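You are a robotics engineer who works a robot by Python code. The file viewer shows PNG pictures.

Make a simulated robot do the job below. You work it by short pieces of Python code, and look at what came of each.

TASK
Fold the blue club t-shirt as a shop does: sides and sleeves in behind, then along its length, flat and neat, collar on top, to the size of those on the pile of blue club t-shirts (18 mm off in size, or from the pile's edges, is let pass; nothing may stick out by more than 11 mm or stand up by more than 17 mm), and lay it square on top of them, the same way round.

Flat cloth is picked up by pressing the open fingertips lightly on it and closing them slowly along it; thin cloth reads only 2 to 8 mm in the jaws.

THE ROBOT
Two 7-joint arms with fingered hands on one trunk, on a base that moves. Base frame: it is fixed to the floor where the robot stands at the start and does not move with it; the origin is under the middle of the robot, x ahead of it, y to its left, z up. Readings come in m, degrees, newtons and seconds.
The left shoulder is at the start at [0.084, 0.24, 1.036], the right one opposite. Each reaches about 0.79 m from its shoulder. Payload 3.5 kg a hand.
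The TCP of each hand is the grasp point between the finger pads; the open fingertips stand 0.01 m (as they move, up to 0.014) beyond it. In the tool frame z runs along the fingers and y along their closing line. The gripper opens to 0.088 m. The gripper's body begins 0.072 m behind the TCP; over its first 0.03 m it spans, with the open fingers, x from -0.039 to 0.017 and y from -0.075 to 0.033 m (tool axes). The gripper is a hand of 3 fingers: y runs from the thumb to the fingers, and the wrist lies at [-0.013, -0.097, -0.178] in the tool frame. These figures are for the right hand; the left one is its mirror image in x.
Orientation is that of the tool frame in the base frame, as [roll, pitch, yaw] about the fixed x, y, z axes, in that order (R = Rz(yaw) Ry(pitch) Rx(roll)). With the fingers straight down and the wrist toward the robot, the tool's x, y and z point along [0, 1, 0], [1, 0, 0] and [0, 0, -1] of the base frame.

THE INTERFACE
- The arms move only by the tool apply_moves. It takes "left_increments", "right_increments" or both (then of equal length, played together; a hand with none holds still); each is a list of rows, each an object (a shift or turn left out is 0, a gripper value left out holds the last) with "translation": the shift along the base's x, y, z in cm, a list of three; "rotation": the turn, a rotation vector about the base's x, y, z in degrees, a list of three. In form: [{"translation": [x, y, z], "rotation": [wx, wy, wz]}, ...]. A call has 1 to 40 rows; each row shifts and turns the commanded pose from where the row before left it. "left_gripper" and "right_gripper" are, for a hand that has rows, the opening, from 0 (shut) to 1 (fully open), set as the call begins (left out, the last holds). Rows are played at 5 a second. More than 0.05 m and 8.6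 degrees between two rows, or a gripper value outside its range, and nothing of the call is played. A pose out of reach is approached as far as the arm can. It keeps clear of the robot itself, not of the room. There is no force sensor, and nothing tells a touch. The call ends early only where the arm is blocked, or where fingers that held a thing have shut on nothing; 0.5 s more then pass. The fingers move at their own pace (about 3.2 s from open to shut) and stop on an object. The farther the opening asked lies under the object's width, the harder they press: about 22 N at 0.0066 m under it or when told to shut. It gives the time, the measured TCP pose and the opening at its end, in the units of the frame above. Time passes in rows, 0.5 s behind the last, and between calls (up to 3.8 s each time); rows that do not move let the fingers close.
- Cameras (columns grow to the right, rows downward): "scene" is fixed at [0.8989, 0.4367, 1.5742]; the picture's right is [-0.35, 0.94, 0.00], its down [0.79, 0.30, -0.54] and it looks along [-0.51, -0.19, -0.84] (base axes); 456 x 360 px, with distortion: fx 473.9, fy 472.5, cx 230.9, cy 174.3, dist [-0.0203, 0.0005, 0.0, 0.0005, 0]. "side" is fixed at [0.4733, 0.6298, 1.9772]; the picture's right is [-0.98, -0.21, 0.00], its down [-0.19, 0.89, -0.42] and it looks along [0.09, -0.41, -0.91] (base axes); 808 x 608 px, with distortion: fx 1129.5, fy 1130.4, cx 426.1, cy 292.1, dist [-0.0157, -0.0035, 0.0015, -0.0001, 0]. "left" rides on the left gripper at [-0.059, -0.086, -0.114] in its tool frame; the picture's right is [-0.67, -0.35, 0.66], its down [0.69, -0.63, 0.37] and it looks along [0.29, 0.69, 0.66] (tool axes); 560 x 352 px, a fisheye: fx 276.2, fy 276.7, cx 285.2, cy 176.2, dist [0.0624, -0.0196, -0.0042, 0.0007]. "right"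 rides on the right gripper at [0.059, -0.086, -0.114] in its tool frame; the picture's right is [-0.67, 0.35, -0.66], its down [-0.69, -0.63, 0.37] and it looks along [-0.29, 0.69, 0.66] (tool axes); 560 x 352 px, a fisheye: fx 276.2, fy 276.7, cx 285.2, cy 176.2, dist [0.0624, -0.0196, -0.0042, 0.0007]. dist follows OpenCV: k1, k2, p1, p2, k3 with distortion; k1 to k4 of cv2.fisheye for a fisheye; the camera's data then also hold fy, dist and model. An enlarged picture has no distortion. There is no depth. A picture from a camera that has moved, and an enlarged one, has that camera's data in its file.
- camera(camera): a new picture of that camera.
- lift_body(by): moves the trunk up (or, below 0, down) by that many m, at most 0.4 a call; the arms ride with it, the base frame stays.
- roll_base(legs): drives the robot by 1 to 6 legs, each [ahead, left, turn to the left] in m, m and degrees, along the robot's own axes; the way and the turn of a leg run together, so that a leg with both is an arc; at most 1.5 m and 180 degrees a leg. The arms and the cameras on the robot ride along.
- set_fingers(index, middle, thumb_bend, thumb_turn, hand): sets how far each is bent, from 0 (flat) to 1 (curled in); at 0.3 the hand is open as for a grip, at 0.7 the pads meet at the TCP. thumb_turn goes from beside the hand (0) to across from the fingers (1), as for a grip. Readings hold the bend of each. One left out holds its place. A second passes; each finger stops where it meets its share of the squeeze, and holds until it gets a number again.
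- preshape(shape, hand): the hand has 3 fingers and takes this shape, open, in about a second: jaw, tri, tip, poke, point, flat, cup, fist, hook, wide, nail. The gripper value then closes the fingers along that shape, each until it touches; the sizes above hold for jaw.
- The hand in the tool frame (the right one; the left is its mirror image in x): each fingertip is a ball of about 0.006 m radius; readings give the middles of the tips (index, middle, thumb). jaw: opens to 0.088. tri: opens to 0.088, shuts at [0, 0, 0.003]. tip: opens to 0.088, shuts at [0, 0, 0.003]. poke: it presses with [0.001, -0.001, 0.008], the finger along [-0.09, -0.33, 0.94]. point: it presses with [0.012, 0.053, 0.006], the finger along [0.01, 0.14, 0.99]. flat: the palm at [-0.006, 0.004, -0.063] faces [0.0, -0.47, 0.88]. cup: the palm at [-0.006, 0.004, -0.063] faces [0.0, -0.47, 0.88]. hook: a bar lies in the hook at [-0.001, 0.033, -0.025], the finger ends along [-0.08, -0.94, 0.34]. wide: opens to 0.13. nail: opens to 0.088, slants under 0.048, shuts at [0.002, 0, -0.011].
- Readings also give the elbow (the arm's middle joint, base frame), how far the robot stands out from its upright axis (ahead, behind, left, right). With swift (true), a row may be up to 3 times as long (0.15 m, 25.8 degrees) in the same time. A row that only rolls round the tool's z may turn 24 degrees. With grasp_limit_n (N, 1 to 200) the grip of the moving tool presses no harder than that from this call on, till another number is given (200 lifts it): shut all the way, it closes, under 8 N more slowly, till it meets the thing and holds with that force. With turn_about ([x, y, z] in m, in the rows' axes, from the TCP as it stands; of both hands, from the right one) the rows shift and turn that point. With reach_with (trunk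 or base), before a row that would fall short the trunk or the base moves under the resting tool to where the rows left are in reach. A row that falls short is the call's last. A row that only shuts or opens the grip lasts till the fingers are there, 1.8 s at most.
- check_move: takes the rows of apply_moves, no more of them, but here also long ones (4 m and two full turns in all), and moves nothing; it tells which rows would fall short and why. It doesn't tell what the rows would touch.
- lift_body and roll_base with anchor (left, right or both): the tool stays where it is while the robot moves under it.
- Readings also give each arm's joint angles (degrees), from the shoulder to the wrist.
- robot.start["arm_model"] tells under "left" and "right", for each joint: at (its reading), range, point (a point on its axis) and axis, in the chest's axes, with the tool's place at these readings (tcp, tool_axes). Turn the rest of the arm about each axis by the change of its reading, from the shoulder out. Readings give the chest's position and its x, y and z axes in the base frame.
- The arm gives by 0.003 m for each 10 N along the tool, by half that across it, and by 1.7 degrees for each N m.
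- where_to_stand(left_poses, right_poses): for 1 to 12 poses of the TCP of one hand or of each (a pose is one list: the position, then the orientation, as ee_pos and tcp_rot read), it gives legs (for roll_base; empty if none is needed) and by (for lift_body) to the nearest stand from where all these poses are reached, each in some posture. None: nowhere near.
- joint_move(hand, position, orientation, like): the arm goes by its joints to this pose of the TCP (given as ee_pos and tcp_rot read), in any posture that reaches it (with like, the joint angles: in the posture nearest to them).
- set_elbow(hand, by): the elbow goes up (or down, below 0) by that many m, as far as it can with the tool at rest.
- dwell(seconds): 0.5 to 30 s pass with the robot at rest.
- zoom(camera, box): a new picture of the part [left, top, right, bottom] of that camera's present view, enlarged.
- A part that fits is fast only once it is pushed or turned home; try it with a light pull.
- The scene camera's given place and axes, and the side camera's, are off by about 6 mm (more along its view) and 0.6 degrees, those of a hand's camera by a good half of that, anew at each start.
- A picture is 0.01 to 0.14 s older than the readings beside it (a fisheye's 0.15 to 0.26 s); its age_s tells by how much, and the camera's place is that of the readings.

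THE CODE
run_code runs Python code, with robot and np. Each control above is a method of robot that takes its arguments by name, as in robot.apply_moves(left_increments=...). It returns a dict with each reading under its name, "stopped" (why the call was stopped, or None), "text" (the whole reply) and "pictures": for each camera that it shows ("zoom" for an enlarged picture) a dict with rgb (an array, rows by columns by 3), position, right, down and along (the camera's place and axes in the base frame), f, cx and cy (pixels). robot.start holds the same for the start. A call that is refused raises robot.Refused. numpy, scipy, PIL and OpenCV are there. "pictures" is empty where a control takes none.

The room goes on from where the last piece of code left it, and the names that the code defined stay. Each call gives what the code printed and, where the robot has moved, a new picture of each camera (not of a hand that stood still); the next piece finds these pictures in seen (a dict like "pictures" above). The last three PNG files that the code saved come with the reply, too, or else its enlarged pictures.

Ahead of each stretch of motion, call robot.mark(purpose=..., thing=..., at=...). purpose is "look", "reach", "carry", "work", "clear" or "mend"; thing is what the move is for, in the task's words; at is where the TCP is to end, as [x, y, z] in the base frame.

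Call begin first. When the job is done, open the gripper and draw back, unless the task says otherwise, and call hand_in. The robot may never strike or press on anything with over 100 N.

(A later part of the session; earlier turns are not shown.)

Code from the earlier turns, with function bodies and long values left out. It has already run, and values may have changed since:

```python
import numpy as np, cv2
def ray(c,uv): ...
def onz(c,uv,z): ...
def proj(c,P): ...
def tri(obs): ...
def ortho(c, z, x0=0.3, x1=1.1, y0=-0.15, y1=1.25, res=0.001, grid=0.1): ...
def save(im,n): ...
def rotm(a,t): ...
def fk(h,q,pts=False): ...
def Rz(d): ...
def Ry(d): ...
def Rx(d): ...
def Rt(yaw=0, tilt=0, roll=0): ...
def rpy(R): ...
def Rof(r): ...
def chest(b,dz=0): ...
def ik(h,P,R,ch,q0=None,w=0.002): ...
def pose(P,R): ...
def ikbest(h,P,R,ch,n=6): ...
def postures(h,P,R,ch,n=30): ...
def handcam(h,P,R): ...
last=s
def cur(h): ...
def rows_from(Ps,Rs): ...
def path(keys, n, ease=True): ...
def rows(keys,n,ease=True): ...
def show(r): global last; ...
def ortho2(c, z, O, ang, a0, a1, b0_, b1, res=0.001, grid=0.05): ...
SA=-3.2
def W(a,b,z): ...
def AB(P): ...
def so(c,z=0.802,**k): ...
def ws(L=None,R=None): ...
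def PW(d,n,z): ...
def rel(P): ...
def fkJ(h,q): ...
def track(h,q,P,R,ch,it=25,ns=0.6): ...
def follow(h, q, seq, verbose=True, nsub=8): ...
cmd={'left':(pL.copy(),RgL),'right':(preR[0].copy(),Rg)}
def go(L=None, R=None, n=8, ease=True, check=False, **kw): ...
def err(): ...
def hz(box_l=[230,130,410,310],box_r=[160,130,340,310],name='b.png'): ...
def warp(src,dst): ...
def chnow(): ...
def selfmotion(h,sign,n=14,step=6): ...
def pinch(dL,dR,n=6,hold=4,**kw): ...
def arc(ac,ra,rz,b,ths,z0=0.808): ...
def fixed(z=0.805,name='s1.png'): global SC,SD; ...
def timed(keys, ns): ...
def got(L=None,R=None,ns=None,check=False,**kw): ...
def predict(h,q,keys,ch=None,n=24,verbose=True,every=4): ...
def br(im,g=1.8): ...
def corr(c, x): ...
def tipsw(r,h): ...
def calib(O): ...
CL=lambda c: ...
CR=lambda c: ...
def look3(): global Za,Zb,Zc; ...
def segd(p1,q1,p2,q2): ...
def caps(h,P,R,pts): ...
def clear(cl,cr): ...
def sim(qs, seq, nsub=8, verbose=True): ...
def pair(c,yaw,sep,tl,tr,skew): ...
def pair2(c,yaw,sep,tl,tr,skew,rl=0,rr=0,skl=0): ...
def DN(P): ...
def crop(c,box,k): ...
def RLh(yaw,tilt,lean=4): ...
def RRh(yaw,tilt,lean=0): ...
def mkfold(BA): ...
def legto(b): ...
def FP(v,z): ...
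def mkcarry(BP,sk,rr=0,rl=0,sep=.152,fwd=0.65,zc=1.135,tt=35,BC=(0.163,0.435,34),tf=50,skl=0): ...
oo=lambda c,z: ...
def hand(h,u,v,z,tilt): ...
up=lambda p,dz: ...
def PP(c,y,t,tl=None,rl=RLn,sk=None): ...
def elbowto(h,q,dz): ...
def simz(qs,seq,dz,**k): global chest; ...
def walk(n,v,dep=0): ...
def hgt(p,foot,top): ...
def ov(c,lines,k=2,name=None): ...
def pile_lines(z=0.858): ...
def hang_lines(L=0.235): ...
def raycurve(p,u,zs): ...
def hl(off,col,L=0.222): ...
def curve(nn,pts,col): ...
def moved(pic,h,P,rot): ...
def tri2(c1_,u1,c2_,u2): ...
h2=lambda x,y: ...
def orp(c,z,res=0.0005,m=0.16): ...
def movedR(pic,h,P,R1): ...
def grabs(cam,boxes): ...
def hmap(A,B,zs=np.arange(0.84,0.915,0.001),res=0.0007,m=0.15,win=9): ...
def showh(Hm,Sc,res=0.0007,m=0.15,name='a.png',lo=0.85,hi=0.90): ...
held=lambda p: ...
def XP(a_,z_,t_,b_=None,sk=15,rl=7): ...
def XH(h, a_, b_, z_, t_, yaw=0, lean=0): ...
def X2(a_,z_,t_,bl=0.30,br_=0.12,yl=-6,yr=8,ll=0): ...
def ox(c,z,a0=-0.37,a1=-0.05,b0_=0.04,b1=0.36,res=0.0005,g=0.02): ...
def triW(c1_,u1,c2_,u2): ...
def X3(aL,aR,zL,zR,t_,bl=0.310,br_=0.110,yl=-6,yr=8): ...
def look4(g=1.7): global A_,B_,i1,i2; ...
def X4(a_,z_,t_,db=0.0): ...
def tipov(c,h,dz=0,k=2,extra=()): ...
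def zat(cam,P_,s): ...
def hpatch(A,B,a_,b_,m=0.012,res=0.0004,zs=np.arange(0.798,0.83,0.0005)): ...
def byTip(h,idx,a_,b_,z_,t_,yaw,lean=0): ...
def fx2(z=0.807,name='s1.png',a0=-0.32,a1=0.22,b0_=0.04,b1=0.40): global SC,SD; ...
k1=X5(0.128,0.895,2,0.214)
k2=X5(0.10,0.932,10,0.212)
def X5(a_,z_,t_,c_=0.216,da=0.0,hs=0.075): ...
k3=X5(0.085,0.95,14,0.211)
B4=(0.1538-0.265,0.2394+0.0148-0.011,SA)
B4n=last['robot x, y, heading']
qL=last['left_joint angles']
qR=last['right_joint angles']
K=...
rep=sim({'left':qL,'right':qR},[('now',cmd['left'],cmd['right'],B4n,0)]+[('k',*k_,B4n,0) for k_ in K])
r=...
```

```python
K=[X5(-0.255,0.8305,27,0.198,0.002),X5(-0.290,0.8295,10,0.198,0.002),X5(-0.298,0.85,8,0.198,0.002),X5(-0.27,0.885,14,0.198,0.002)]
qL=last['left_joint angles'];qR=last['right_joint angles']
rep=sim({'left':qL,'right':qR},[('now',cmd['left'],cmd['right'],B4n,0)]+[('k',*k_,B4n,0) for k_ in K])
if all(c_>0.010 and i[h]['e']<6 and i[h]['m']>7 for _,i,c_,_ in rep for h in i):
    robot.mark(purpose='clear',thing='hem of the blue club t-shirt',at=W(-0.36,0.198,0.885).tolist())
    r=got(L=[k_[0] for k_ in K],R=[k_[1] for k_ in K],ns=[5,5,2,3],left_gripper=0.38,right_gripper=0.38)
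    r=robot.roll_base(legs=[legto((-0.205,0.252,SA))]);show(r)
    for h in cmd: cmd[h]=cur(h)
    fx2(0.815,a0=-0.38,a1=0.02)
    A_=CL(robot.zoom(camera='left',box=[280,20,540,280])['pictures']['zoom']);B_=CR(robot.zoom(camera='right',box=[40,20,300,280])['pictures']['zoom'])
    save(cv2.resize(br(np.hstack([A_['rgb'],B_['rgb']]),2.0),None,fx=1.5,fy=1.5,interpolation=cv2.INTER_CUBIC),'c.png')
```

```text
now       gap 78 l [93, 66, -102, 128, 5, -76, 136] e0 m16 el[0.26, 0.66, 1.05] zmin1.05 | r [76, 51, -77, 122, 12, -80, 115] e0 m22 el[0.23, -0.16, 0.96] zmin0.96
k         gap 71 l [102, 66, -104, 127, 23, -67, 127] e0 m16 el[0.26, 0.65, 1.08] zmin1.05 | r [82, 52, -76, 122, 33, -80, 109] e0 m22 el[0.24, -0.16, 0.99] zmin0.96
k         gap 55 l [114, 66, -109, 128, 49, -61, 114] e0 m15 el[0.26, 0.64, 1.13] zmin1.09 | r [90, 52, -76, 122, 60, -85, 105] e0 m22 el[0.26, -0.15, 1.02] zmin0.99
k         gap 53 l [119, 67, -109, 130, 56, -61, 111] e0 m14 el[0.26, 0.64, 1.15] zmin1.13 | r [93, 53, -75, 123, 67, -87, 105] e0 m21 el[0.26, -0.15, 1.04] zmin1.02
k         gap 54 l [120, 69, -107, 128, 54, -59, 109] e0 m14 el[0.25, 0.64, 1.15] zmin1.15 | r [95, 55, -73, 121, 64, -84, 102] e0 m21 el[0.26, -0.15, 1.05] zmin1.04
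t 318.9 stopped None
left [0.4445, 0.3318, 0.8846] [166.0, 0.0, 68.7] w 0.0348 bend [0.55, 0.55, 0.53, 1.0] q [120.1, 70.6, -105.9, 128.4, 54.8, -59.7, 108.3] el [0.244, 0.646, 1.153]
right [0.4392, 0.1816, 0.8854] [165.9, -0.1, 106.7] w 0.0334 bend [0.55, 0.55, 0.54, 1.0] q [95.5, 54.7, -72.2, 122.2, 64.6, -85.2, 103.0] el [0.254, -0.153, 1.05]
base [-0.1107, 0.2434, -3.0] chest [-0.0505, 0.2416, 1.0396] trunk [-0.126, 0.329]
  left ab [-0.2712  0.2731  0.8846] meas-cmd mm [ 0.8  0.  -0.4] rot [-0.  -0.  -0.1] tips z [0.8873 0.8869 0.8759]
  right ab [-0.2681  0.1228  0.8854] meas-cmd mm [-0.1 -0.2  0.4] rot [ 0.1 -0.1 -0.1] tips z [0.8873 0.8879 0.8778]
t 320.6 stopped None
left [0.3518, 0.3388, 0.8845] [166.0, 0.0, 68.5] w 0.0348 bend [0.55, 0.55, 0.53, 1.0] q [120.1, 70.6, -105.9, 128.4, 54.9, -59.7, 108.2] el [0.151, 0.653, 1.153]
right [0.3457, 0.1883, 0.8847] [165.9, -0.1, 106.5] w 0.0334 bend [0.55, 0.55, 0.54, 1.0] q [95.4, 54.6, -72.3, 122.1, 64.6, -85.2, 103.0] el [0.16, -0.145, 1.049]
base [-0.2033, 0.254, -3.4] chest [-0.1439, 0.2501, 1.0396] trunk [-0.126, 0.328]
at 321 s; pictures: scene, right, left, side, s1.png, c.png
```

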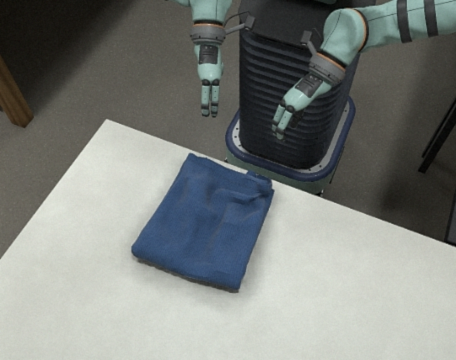

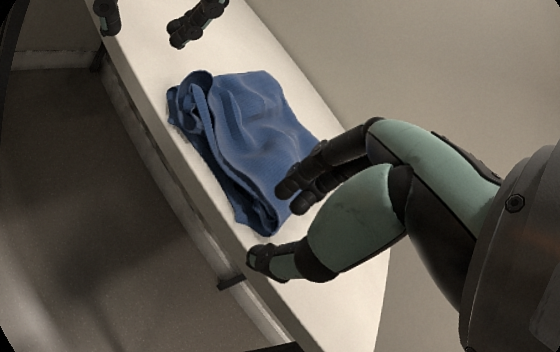

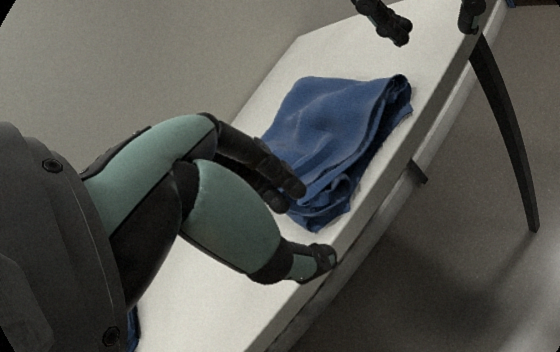

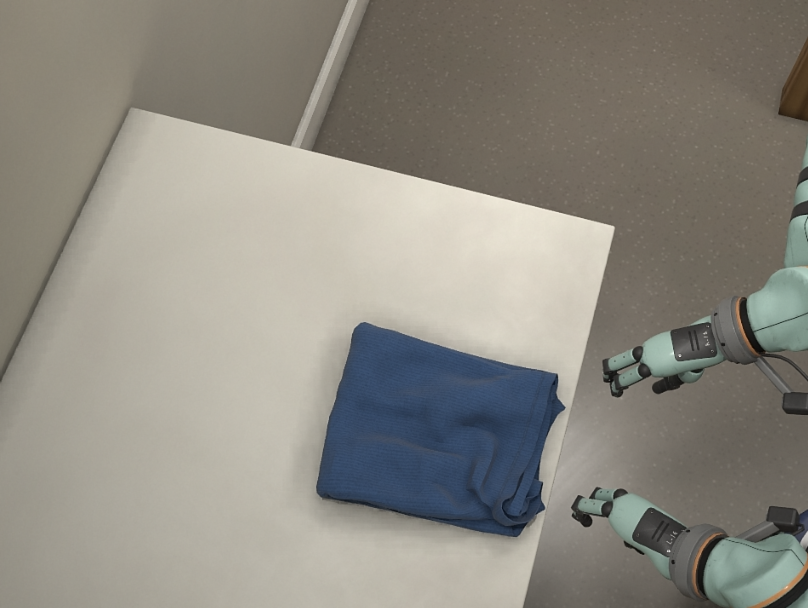

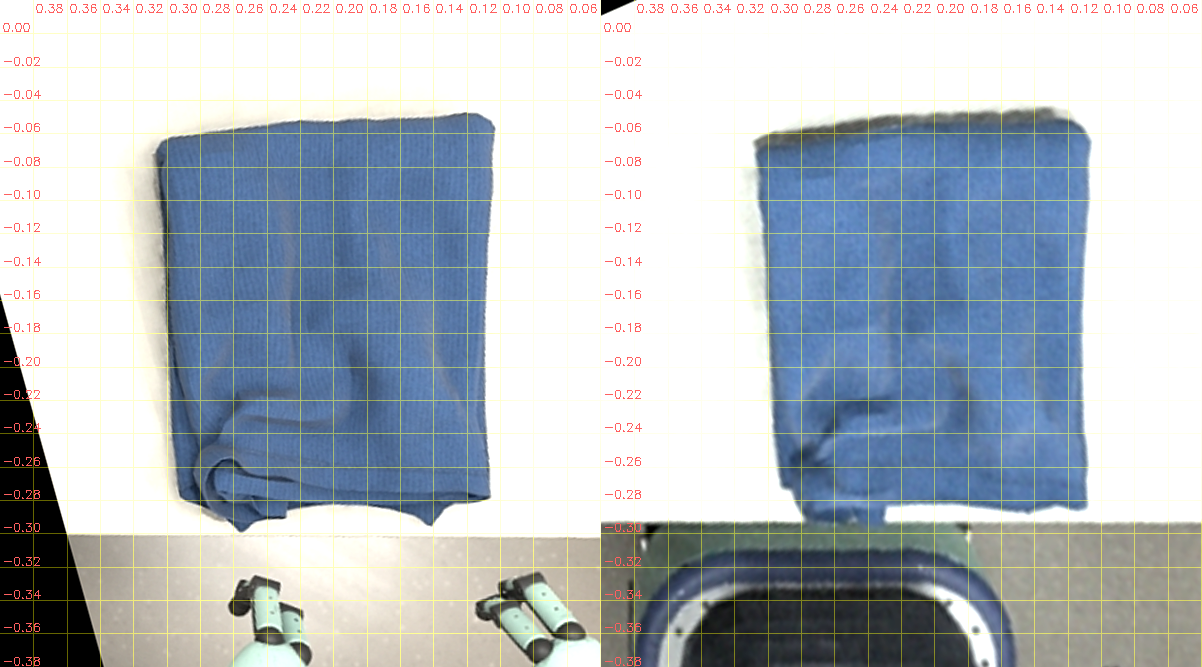

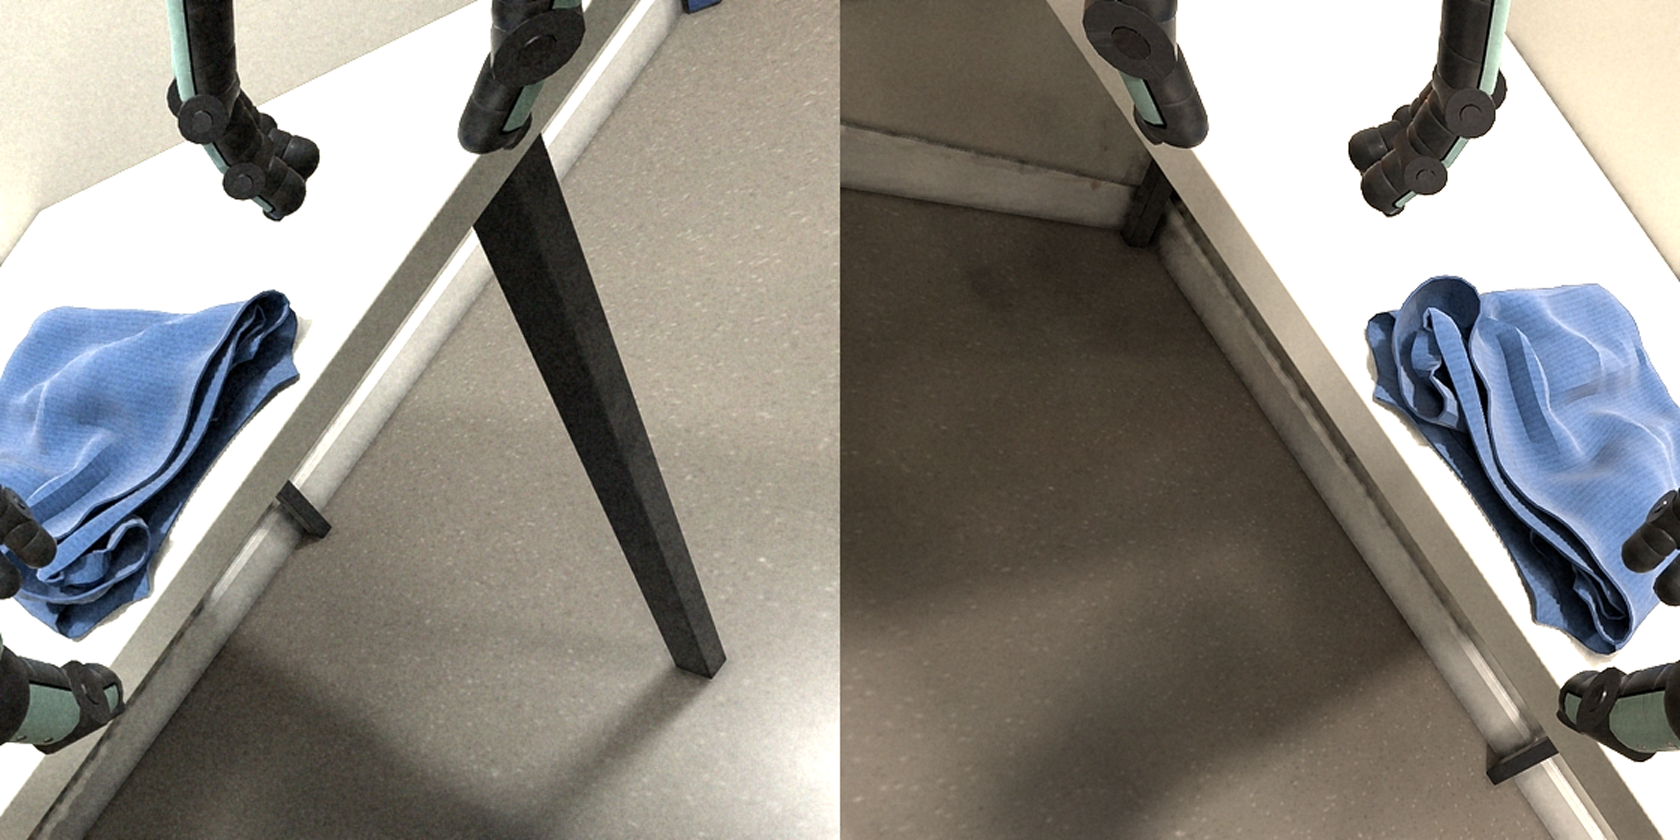

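```python
Pb=W(-0.262,0.262,0.825)
A_=zat('left',Pb,90);B_=zat('right',Pb,80);Za=zat('side',Pb,110);Zb=zat('scene',Pb,60)
save(cv2.resize(br(np.hstack([A_['rgb'],B_['rgb']]),2.2),None,fx=1.4,fy=1.4,interpolation=cv2.INTER_CUBIC),'c.png')
save(br(Za['rgb'],2.0),'a.png');save(cv2.resize(br(Zb['rgb'],2.0),None,fx=2,fy=2,interpolation=cv2.INTER_CUBIC),'b.png')
```

```text
at 321 s; pictures: c.png, a.png, b.png
```

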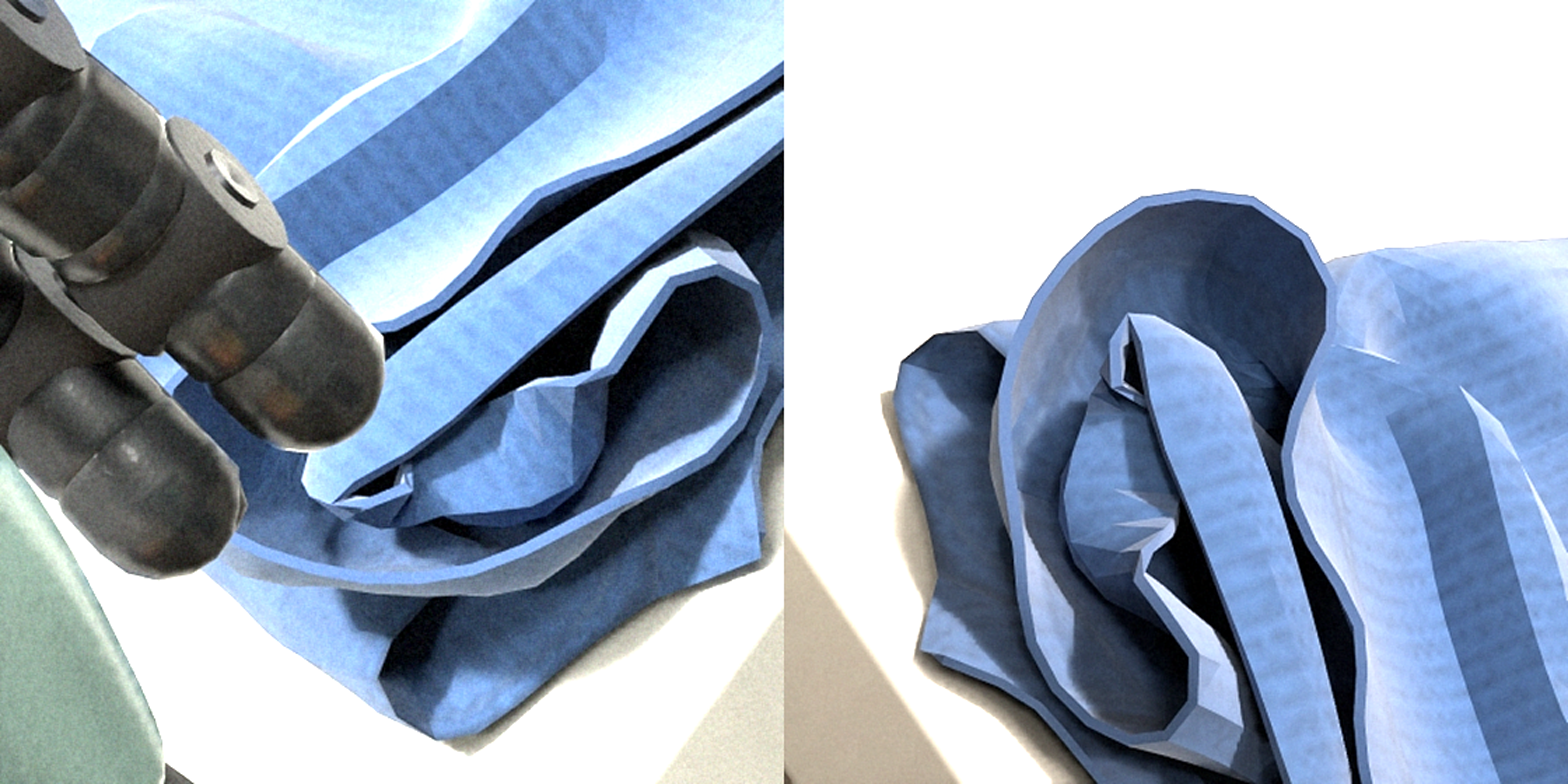

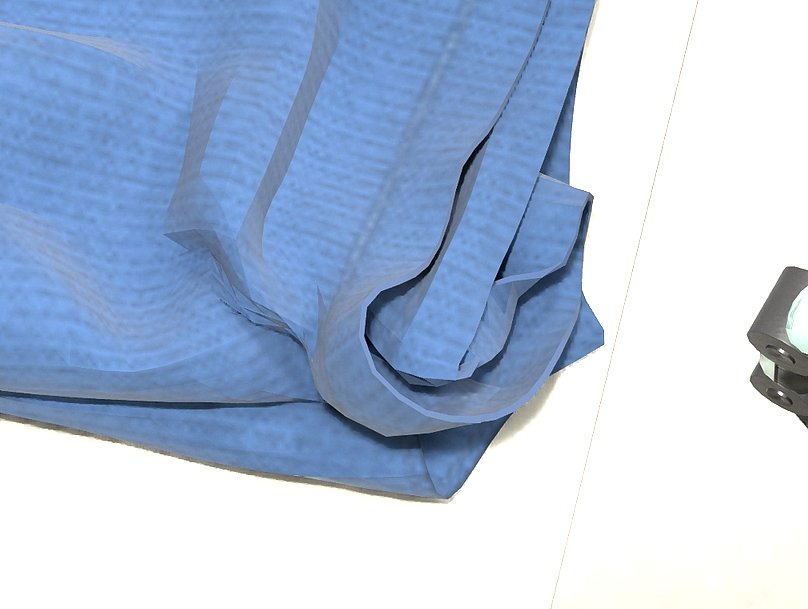

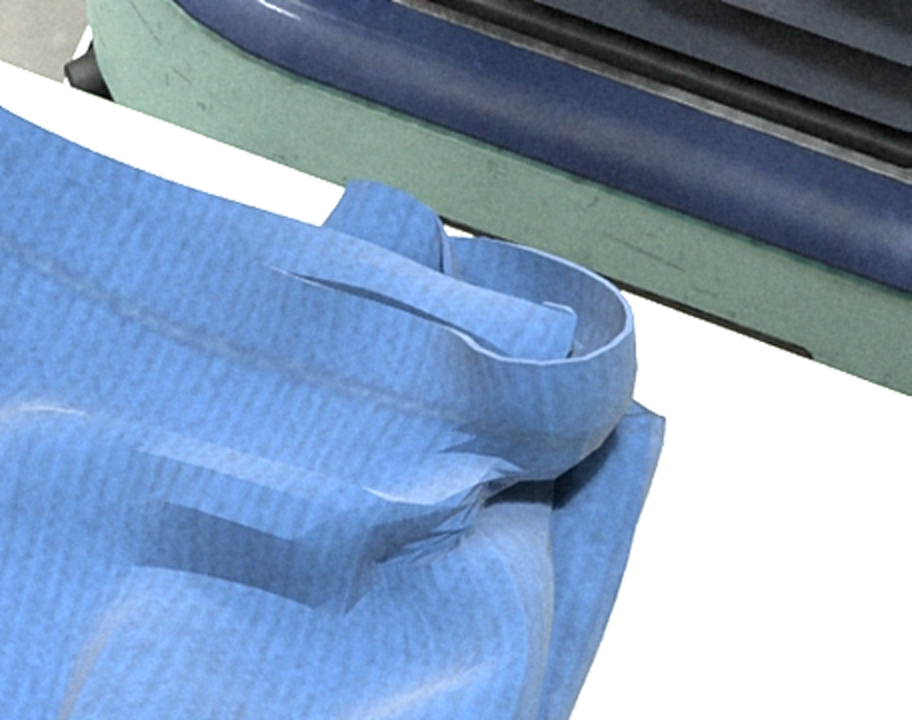

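```python
r14=lambda x,y:[(x-784)/1.4,y/1.4];l14=lambda x,y:[x/1.4,y/1.4]
print('inner tip',triW(A_,l14(335,502),B_,r14(1130,316)),triW(Za,(462,368),B_,r14(1130,316)))
print('flap loop',triW(A_,l14(755,282),B_,r14(1185,720)))
print('rim kink',triW(A_,l14(540,192),B_,r14(1360,625)),triW(Za,(462,175),B_,r14(1360,625)))
print('rim valley',triW(A_,l14(392,330),B_,r14(1286,460)),triW(Za,(425,272),B_,r14(1286,460)))
for u1,u2 in [((365,320),(1325,262)),((372,350),(1255,200)),((410,402),(1130,205)),((455,420),(1045,270)),((385,290),(1328,335))]:
    print(u1,triW(Za,u1,B_,r14(*u2)))
print('shoulder',triW(A_,l14(440,738),B_,r14(902,362)),'tip',triW(A_,l14(760,560),B_,r14(922,652)))
```

```text
inner tip (array([-0.2675,  0.2761,  0.8271]), 1.6) (array([-0.2746,  0.2721,  0.8323]), 1.2)
flap loop (array([-0.2863,  0.2303,  0.8135]), 3.4)
rim kink (array([-0.2598,  0.2341,  0.8236]), 1.4) (array([-0.2654,  0.2336,  0.827 ]), 4.0)
rim valley (array([-0.255 ,  0.2568,  0.8257]), 1.0) (array([-0.263 ,  0.2546,  0.8303]), 3.8)
(365, 320) (array([-0.2547,  0.2708,  0.8454]), 3.0)
(372, 350) (array([-0.2584,  0.2777,  0.8457]), 1.2)
(410, 402) (array([-0.2676,  0.2832,  0.8372]), 1.6)
(455, 420) (array([-0.2761,  0.2814,  0.828 ]), 0.4)
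(385, 290) (array([-0.257 ,  0.2634,  0.8414]), 2.8)
shoulder (array([-0.2727,  0.2916,  0.8   ]), 1.6) tip (array([-0.2939,  0.2541,  0.796 ]), 1.4)
at 321 s; pictures: none, as the robot has not moved
```

```python
B5n=last['robot x, y, heading'];qL=last['left_joint angles'];qR=last['right_joint angles']
k1=XH('left',-0.262,0.271,0.875,12,-4);k2=XH('left',-0.252,0.271,0.8375,10,0);k3=XH('left',-0.254,0.271,0.8365,14,0);k4=XH('left',-0.276,0.273,0.829,52,-4)
rep=sim({'left':qL,'right':qR},[('now',cmd['left'],cmd['right'],B5n,0)]+[('k',k_,cmd['right'],B5n,0) for k_ in (k1,k2,k3,k4)])
if all(c_>0.010 and i[h]['e']<6 and i[h]['m']>7 for _,i,c_,_ in rep for h in i):
    robot.mark(purpose='mend',thing='kinked hem corner of the blue club t-shirt',at=k4[0].tolist())
    r=got(L=[k1,k2],ns=[5,4],left_gripper=0.26)
    Pb=W(-0.258,0.268,0.832);A_=zat('left',Pb,110);B_=zat('right',Pb,80)
    save(br(np.hstack([A_['rgb'],B_['rgb']]),2.2),'c.png')
```

```text
now       gap 60 l [119, 70, -106, 128, 54, -60, 109] e0 m16 el[0.16, 0.65, 1.15] zmin1.15 | r [95, 55, -72, 122, 64, -84, 102] e0 m22 el[0.16, -0.14, 1.05] zmin1.05
k         gap 49 l [119, 55, -107, 102, 66, -61, 108] e0 m19 el[0.2, 0.59, 1.14] zmin1.14 | r [95, 55, -72, 122, 64, -84, 102] e0 m22 el[0.16, -0.14, 1.05] zmin1.05
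k         gap 32 l [115, 51, -107, 97, 66, -61, 111] e0 m40 el[0.21, 0.57, 1.12] zmin1.12 | r [95, 55, -72, 122, 64, -84, 102] e0 m22 el[0.16, -0.14, 1.05] zmin1.05
k         gap 30 l [114, 51, -107, 100, 59, -64, 118] e0 m40 el[0.21, 0.58, 1.12] zmin1.12 | r [95, 55, -72, 122, 64, -84, 102] e0 m22 el[0.16, -0.14, 1.05] zmin1.05
k         gap 32 l [96, 51, -107, 111, 11, -99, 155] e0 m17 el[0.21, 0.6, 1.03] zmin1.03 | r [95, 55, -72, 122, 64, -84, 102] e0 m22 el[0.16, -0.14, 1.05] zmin1.05
t 323.0 stopped None
left [0.4631, 0.3285, 0.8377] [170.0, 0.1, 86.9] w 0.0224 bend [0.6, 0.59, 0.6, 1.0] q [115.5, 51.9, -106.8, 97.9, 65.7, -62.1, 111.4] el [0.205, 0.574, 1.123]
right [0.3452, 0.188, 0.8854] [165.8, -0.1, 106.5] w 0.0334 bend [0.55, 0.55, 0.54, 1.0] q [95.5, 54.7, -72.3, 122.3, 64.6, -85.3, 103.1] el [0.16, -0.145, 1.05]
base [-0.2031, 0.254, -3.4] chest [-0.1438, 0.2497, 1.0399] trunk [-0.126, 0.328]
  left ab [-0.2524  0.2708  0.8377] meas-cmd mm [-0.4 -0.1  0.2] rot [-0.1  0.   0.1] tips z [0.8372 0.8369 0.8317]
  right ab [-0.3623  0.124   0.8854] meas-cmd mm [-0.5 -0.3  0.7] rot [ 0.  -0.1 -0. ] tips z [0.8873 0.8879 0.8777]
at 323 s; pictures: scene, left, side, c.png
```

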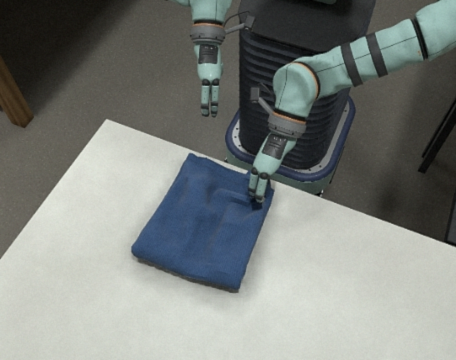

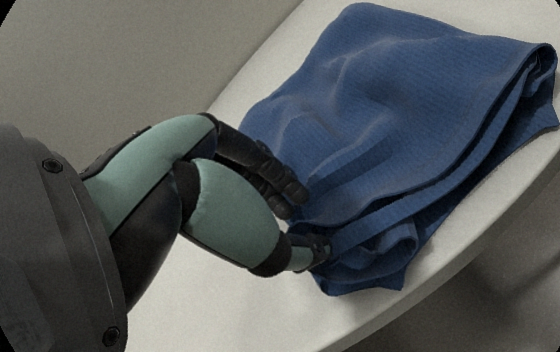

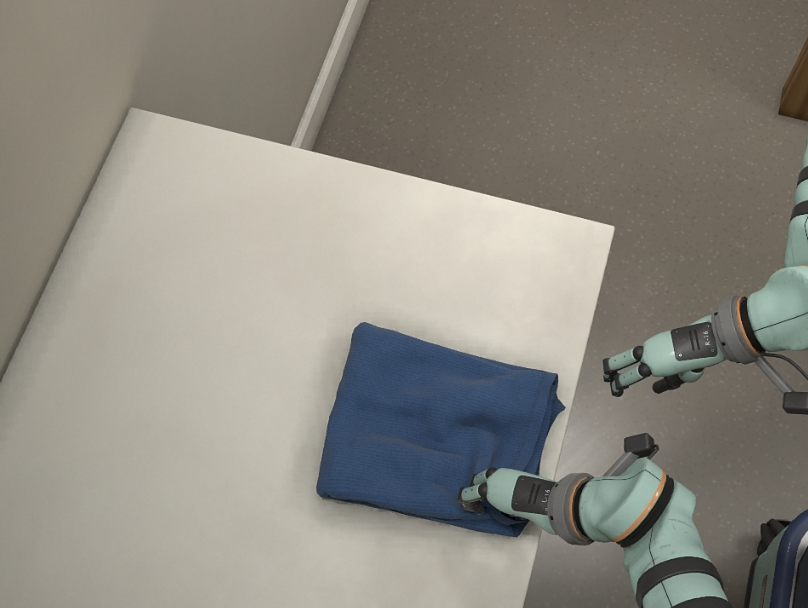

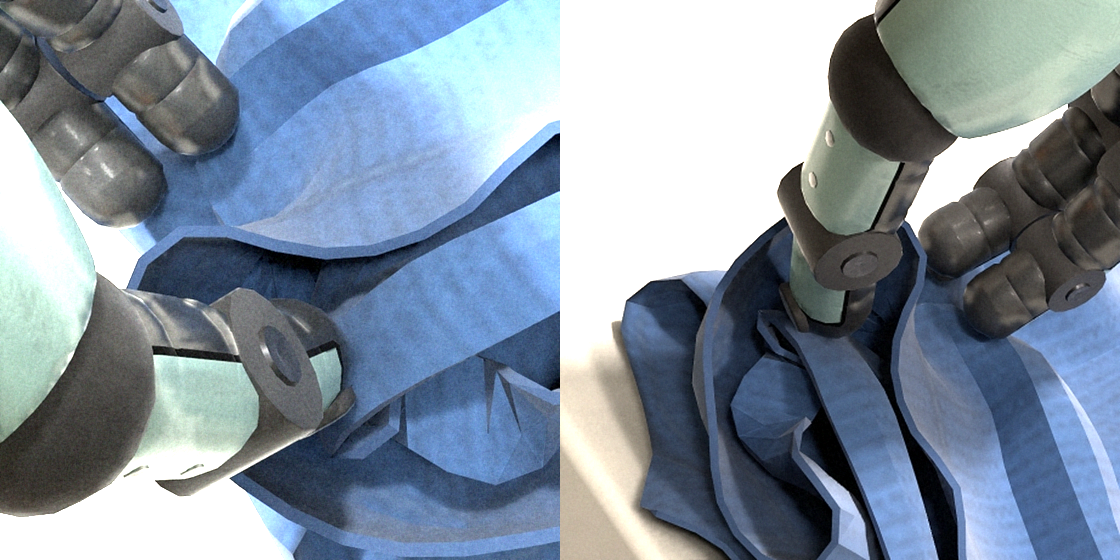

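```python
import inspect
print(cur('left'),cur('right'))
```

```text
(array([0.4631, 0.3285, 0.8377]), array([[ 0.0541,  0.9834,  0.1733],
       [ 0.9985, -0.053 , -0.0111],
       [-0.0017,  0.1736, -0.9848]])) (array([0.3452, 0.188 , 0.8854]), array([[-0.284 ,  0.9296,  0.2347],
       [ 0.9588,  0.2749,  0.0713],
       [ 0.0017,  0.2453, -0.9694]]))
at 323 s; pictures: none, as the robot has not moved
```

```python
look4()
fx2(0.81,a0=-0.37,a1=0.0)
```

```text
at 323 s; pictures: b.png, c.png, s1.png
```

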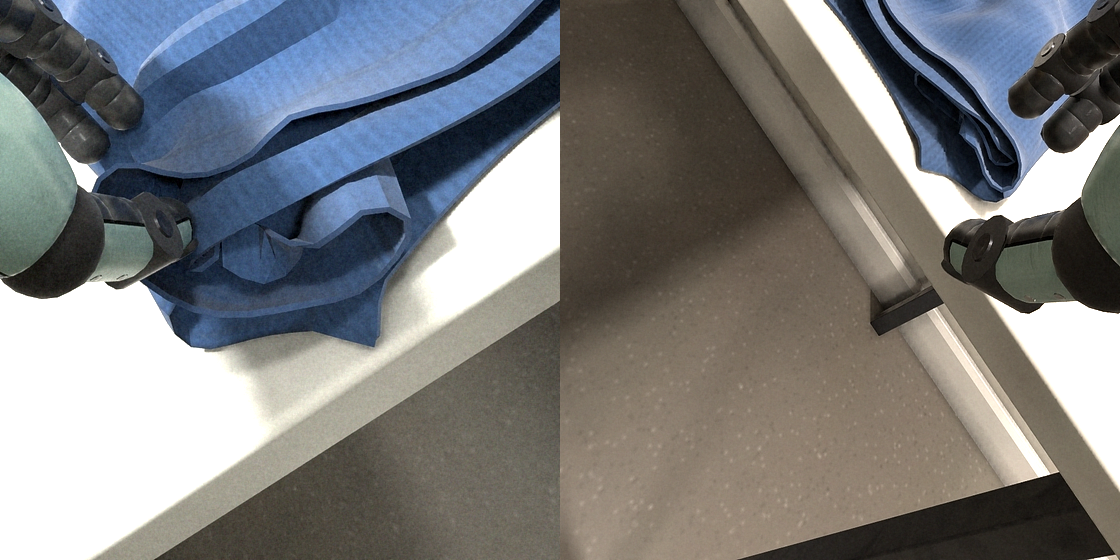

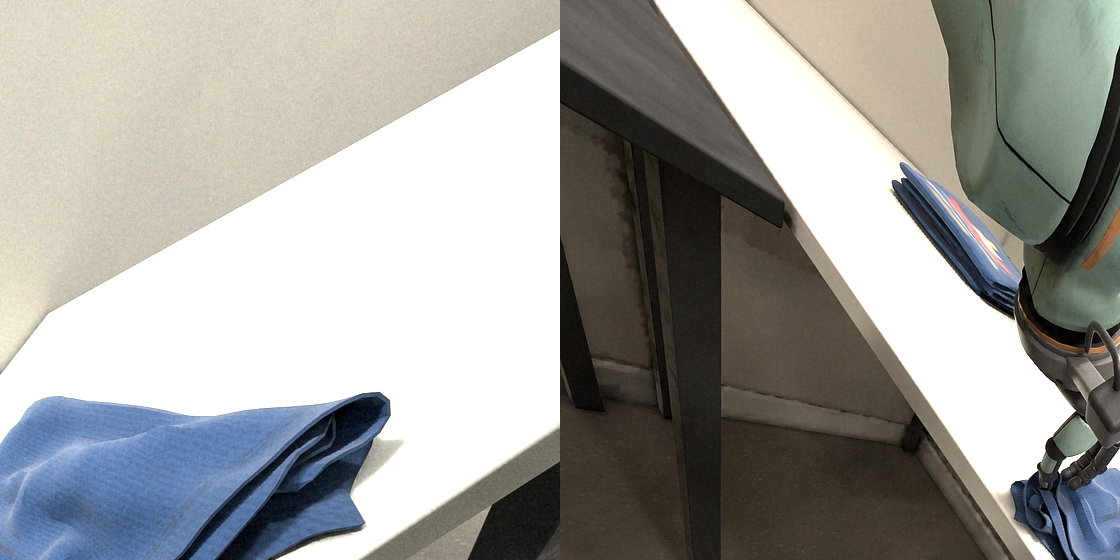

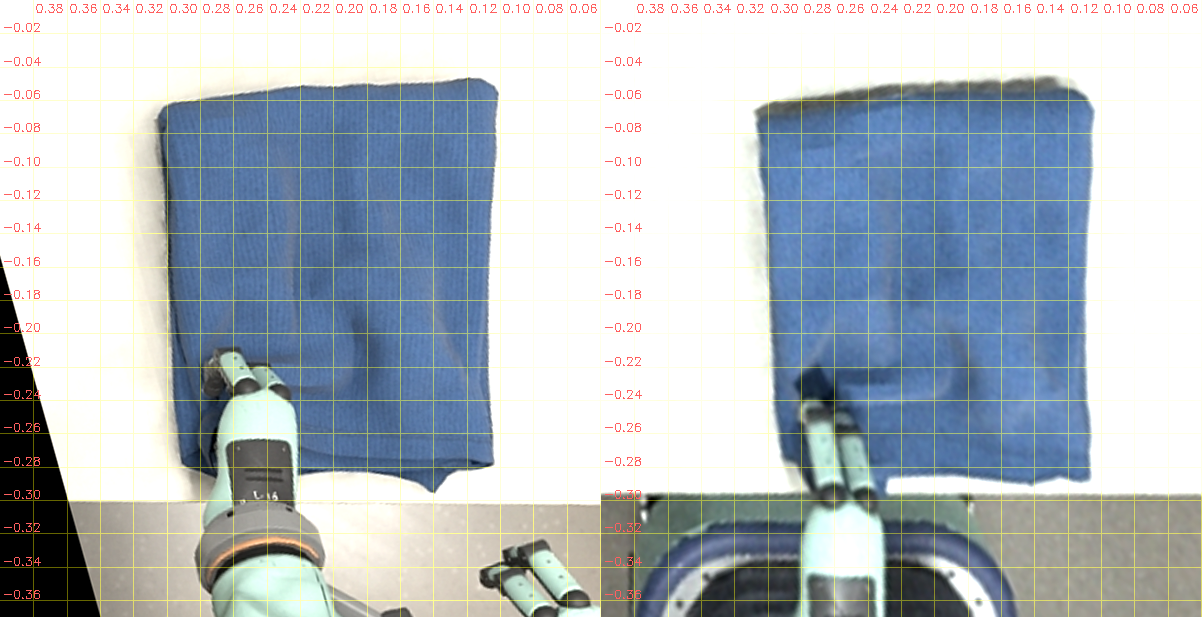

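```python
robot.mark(purpose="mend",thing="kinked hem corner of the blue t-shirt",at=[float(v) for v in k4[0]])
r=go(L=[k3],n=5,left_gripper=0.0,grasp_limit_n=12)
look4()
```

```text
t 324.5 stopped None
left [0.4615, 0.3289, 0.837] [166.0, -0.2, 86.8] w 0.0 bend [0.68, 0.71, 0.7, 1.0] q [114.3, 52.3, -106.5, 100.8, 59.1, -65.1, 117.5] el [0.205, 0.578, 1.118]
right [0.3453, 0.1881, 0.8853] [165.8, -0.1, 106.5] w 0.0334 bend [0.55, 0.55, 0.54, 1.0] q [95.5, 54.7, -72.3, 122.3, 64.6, -85.3, 103.1] el [0.16, -0.145, 1.05]
base [-0.2031, 0.254, -3.4] chest [-0.1437, 0.2498, 1.0399] trunk [-0.126, 0.328]
  left ab [-0.254   0.2711  0.837 ] meas-cmd mm [-0.   0.1  0.5] rot [ 0.2 -0.  -0. ] tips z [0.8344 0.8323 0.8312]
  right ab [-0.3622  0.1241  0.8853] meas-cmd mm [-0.4 -0.2  0.6] rot [ 0.  -0.1 -0. ] tips z [0.8872 0.8878 0.8776]
at 325 s; pictures: scene, left, side, b.png, c.png
```

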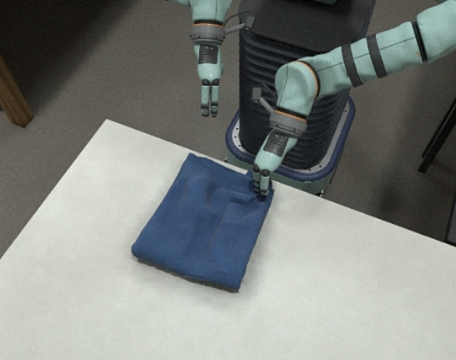

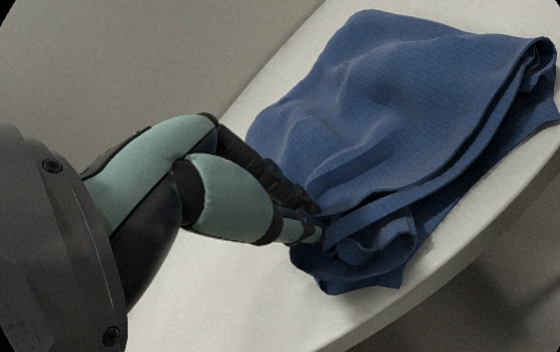

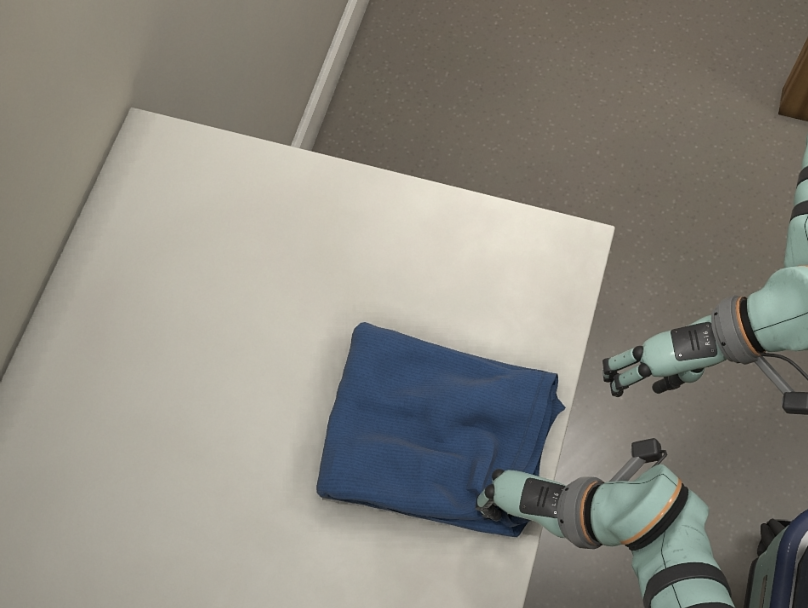

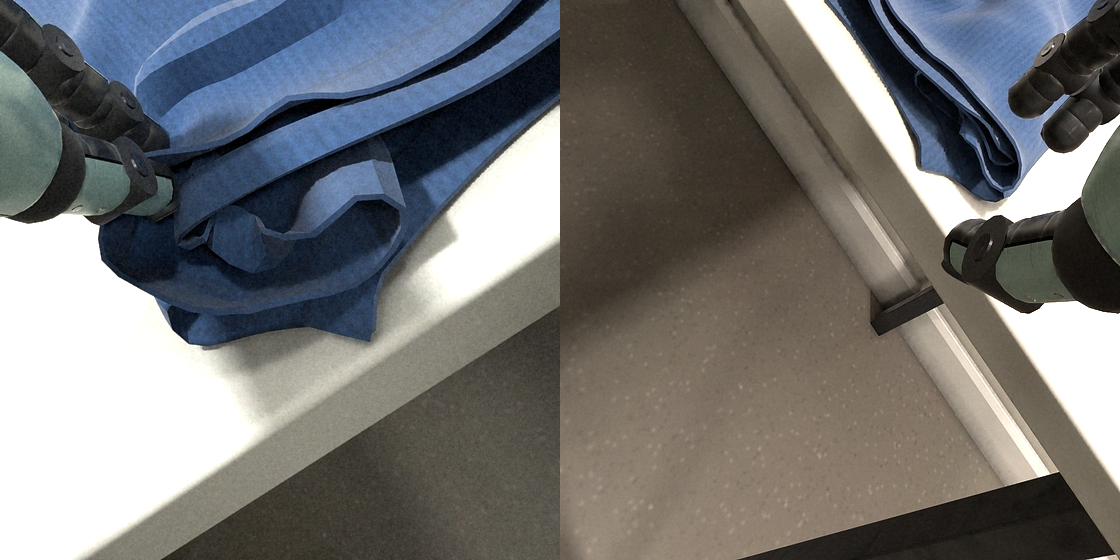

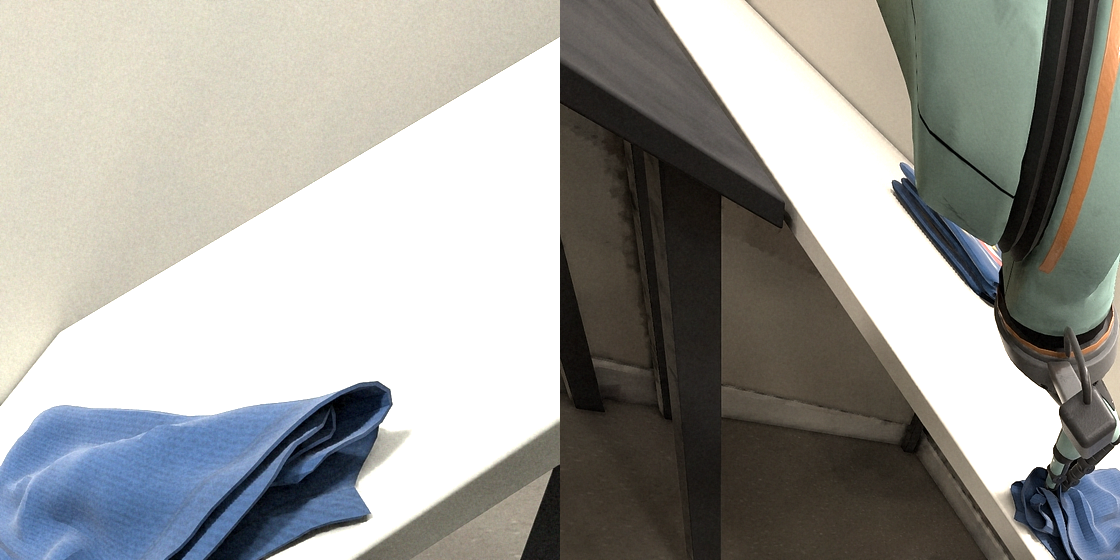

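```python
r=go(L=[k4],n=9)
look4()
```

```text
t 327.2 stopped None
left [0.4391, 0.331, 0.8294] [128.1, -0.1, 82.9] w 0.0 bend [0.7, 0.72, 0.32, 1.0] q [93.5, 52.4, -103.5, 112.2, 9.7, -97.8, 151.3] el [0.201, 0.607, 1.021]
right [0.3454, 0.1881, 0.8854] [165.8, -0.1, 106.5] w 0.0334 bend [0.55, 0.55, 0.54, 1.0] q [95.6, 54.7, -72.2, 122.3, 64.7, -85.4, 103.1] el [0.16, -0.145, 1.05]
base [-0.2031, 0.254, -3.4] chest [-0.1435, 0.2497, 1.0393] trunk [-0.126, 0.328]
  left ab [-0.2765  0.272   0.8294] meas-cmd mm [-0.6 -1.   0.4] rot [0.1 0.1 0.1] tips z [0.8274 0.8261 0.8232]
  right ab [-0.3621  0.1241  0.8854] meas-cmd mm [-0.3 -0.2  0.7] rot [ 0.  -0.1 -0. ] tips z [0.8873 0.8879 0.8777]
at 327 s; pictures: scene, left, side, b.png, c.png
```

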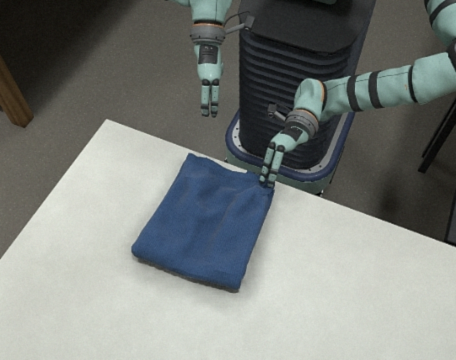

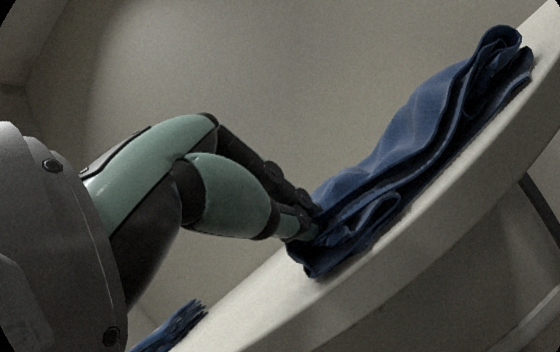

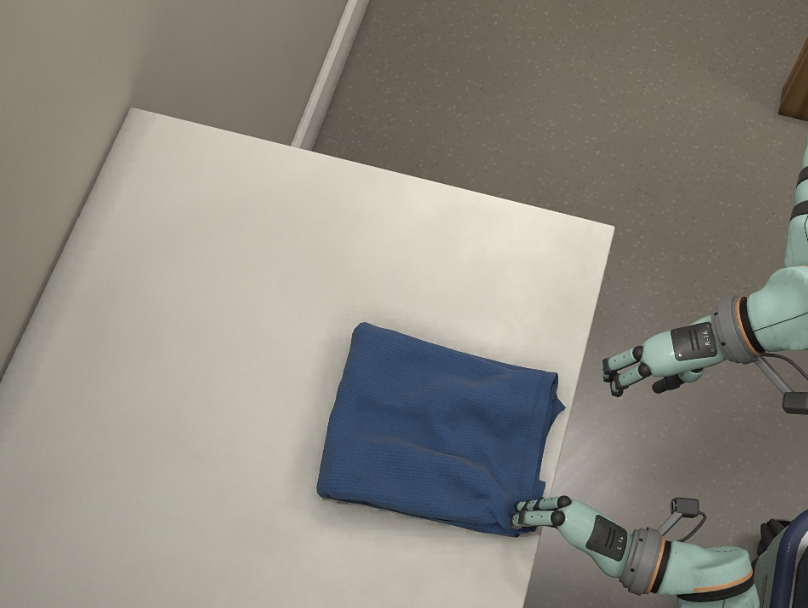

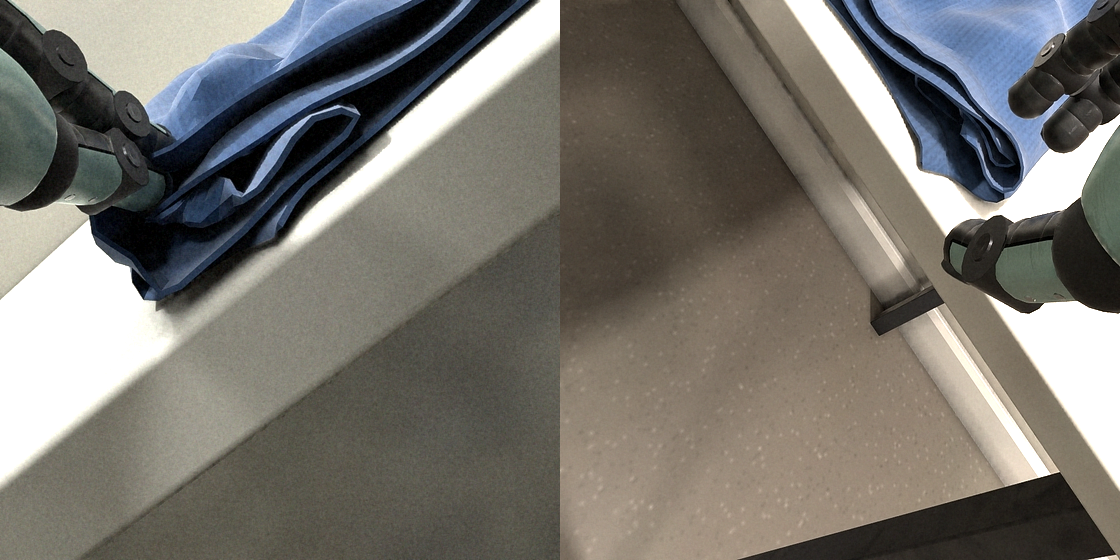

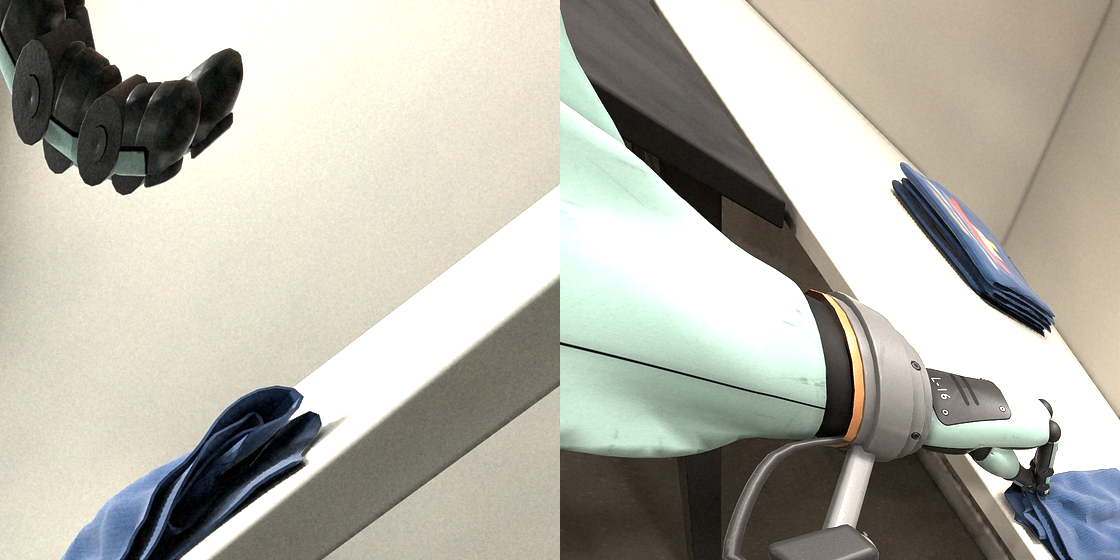

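```python
z1=zat('side',W(-0.26,0.26,0.82),140);z2=zat('scene',W(-0.26,0.26,0.82),90)
save(np.hstack([cv2.resize(br(z1['rgb'],1.8),(640,640)),cv2.resize(br(z2['rgb'],1.8),(640,640))]),'a.png')
fx2(0.815,a0=-0.37,a1=0.0)
print(AB(tipsw(last,'left')))
```

```text
[[-0.2751  0.265   0.8274]
 [-0.2746  0.2821  0.8261]
 [-0.2766  0.2719  0.8232]]
at 327 s; pictures: a.png, s1.png
```

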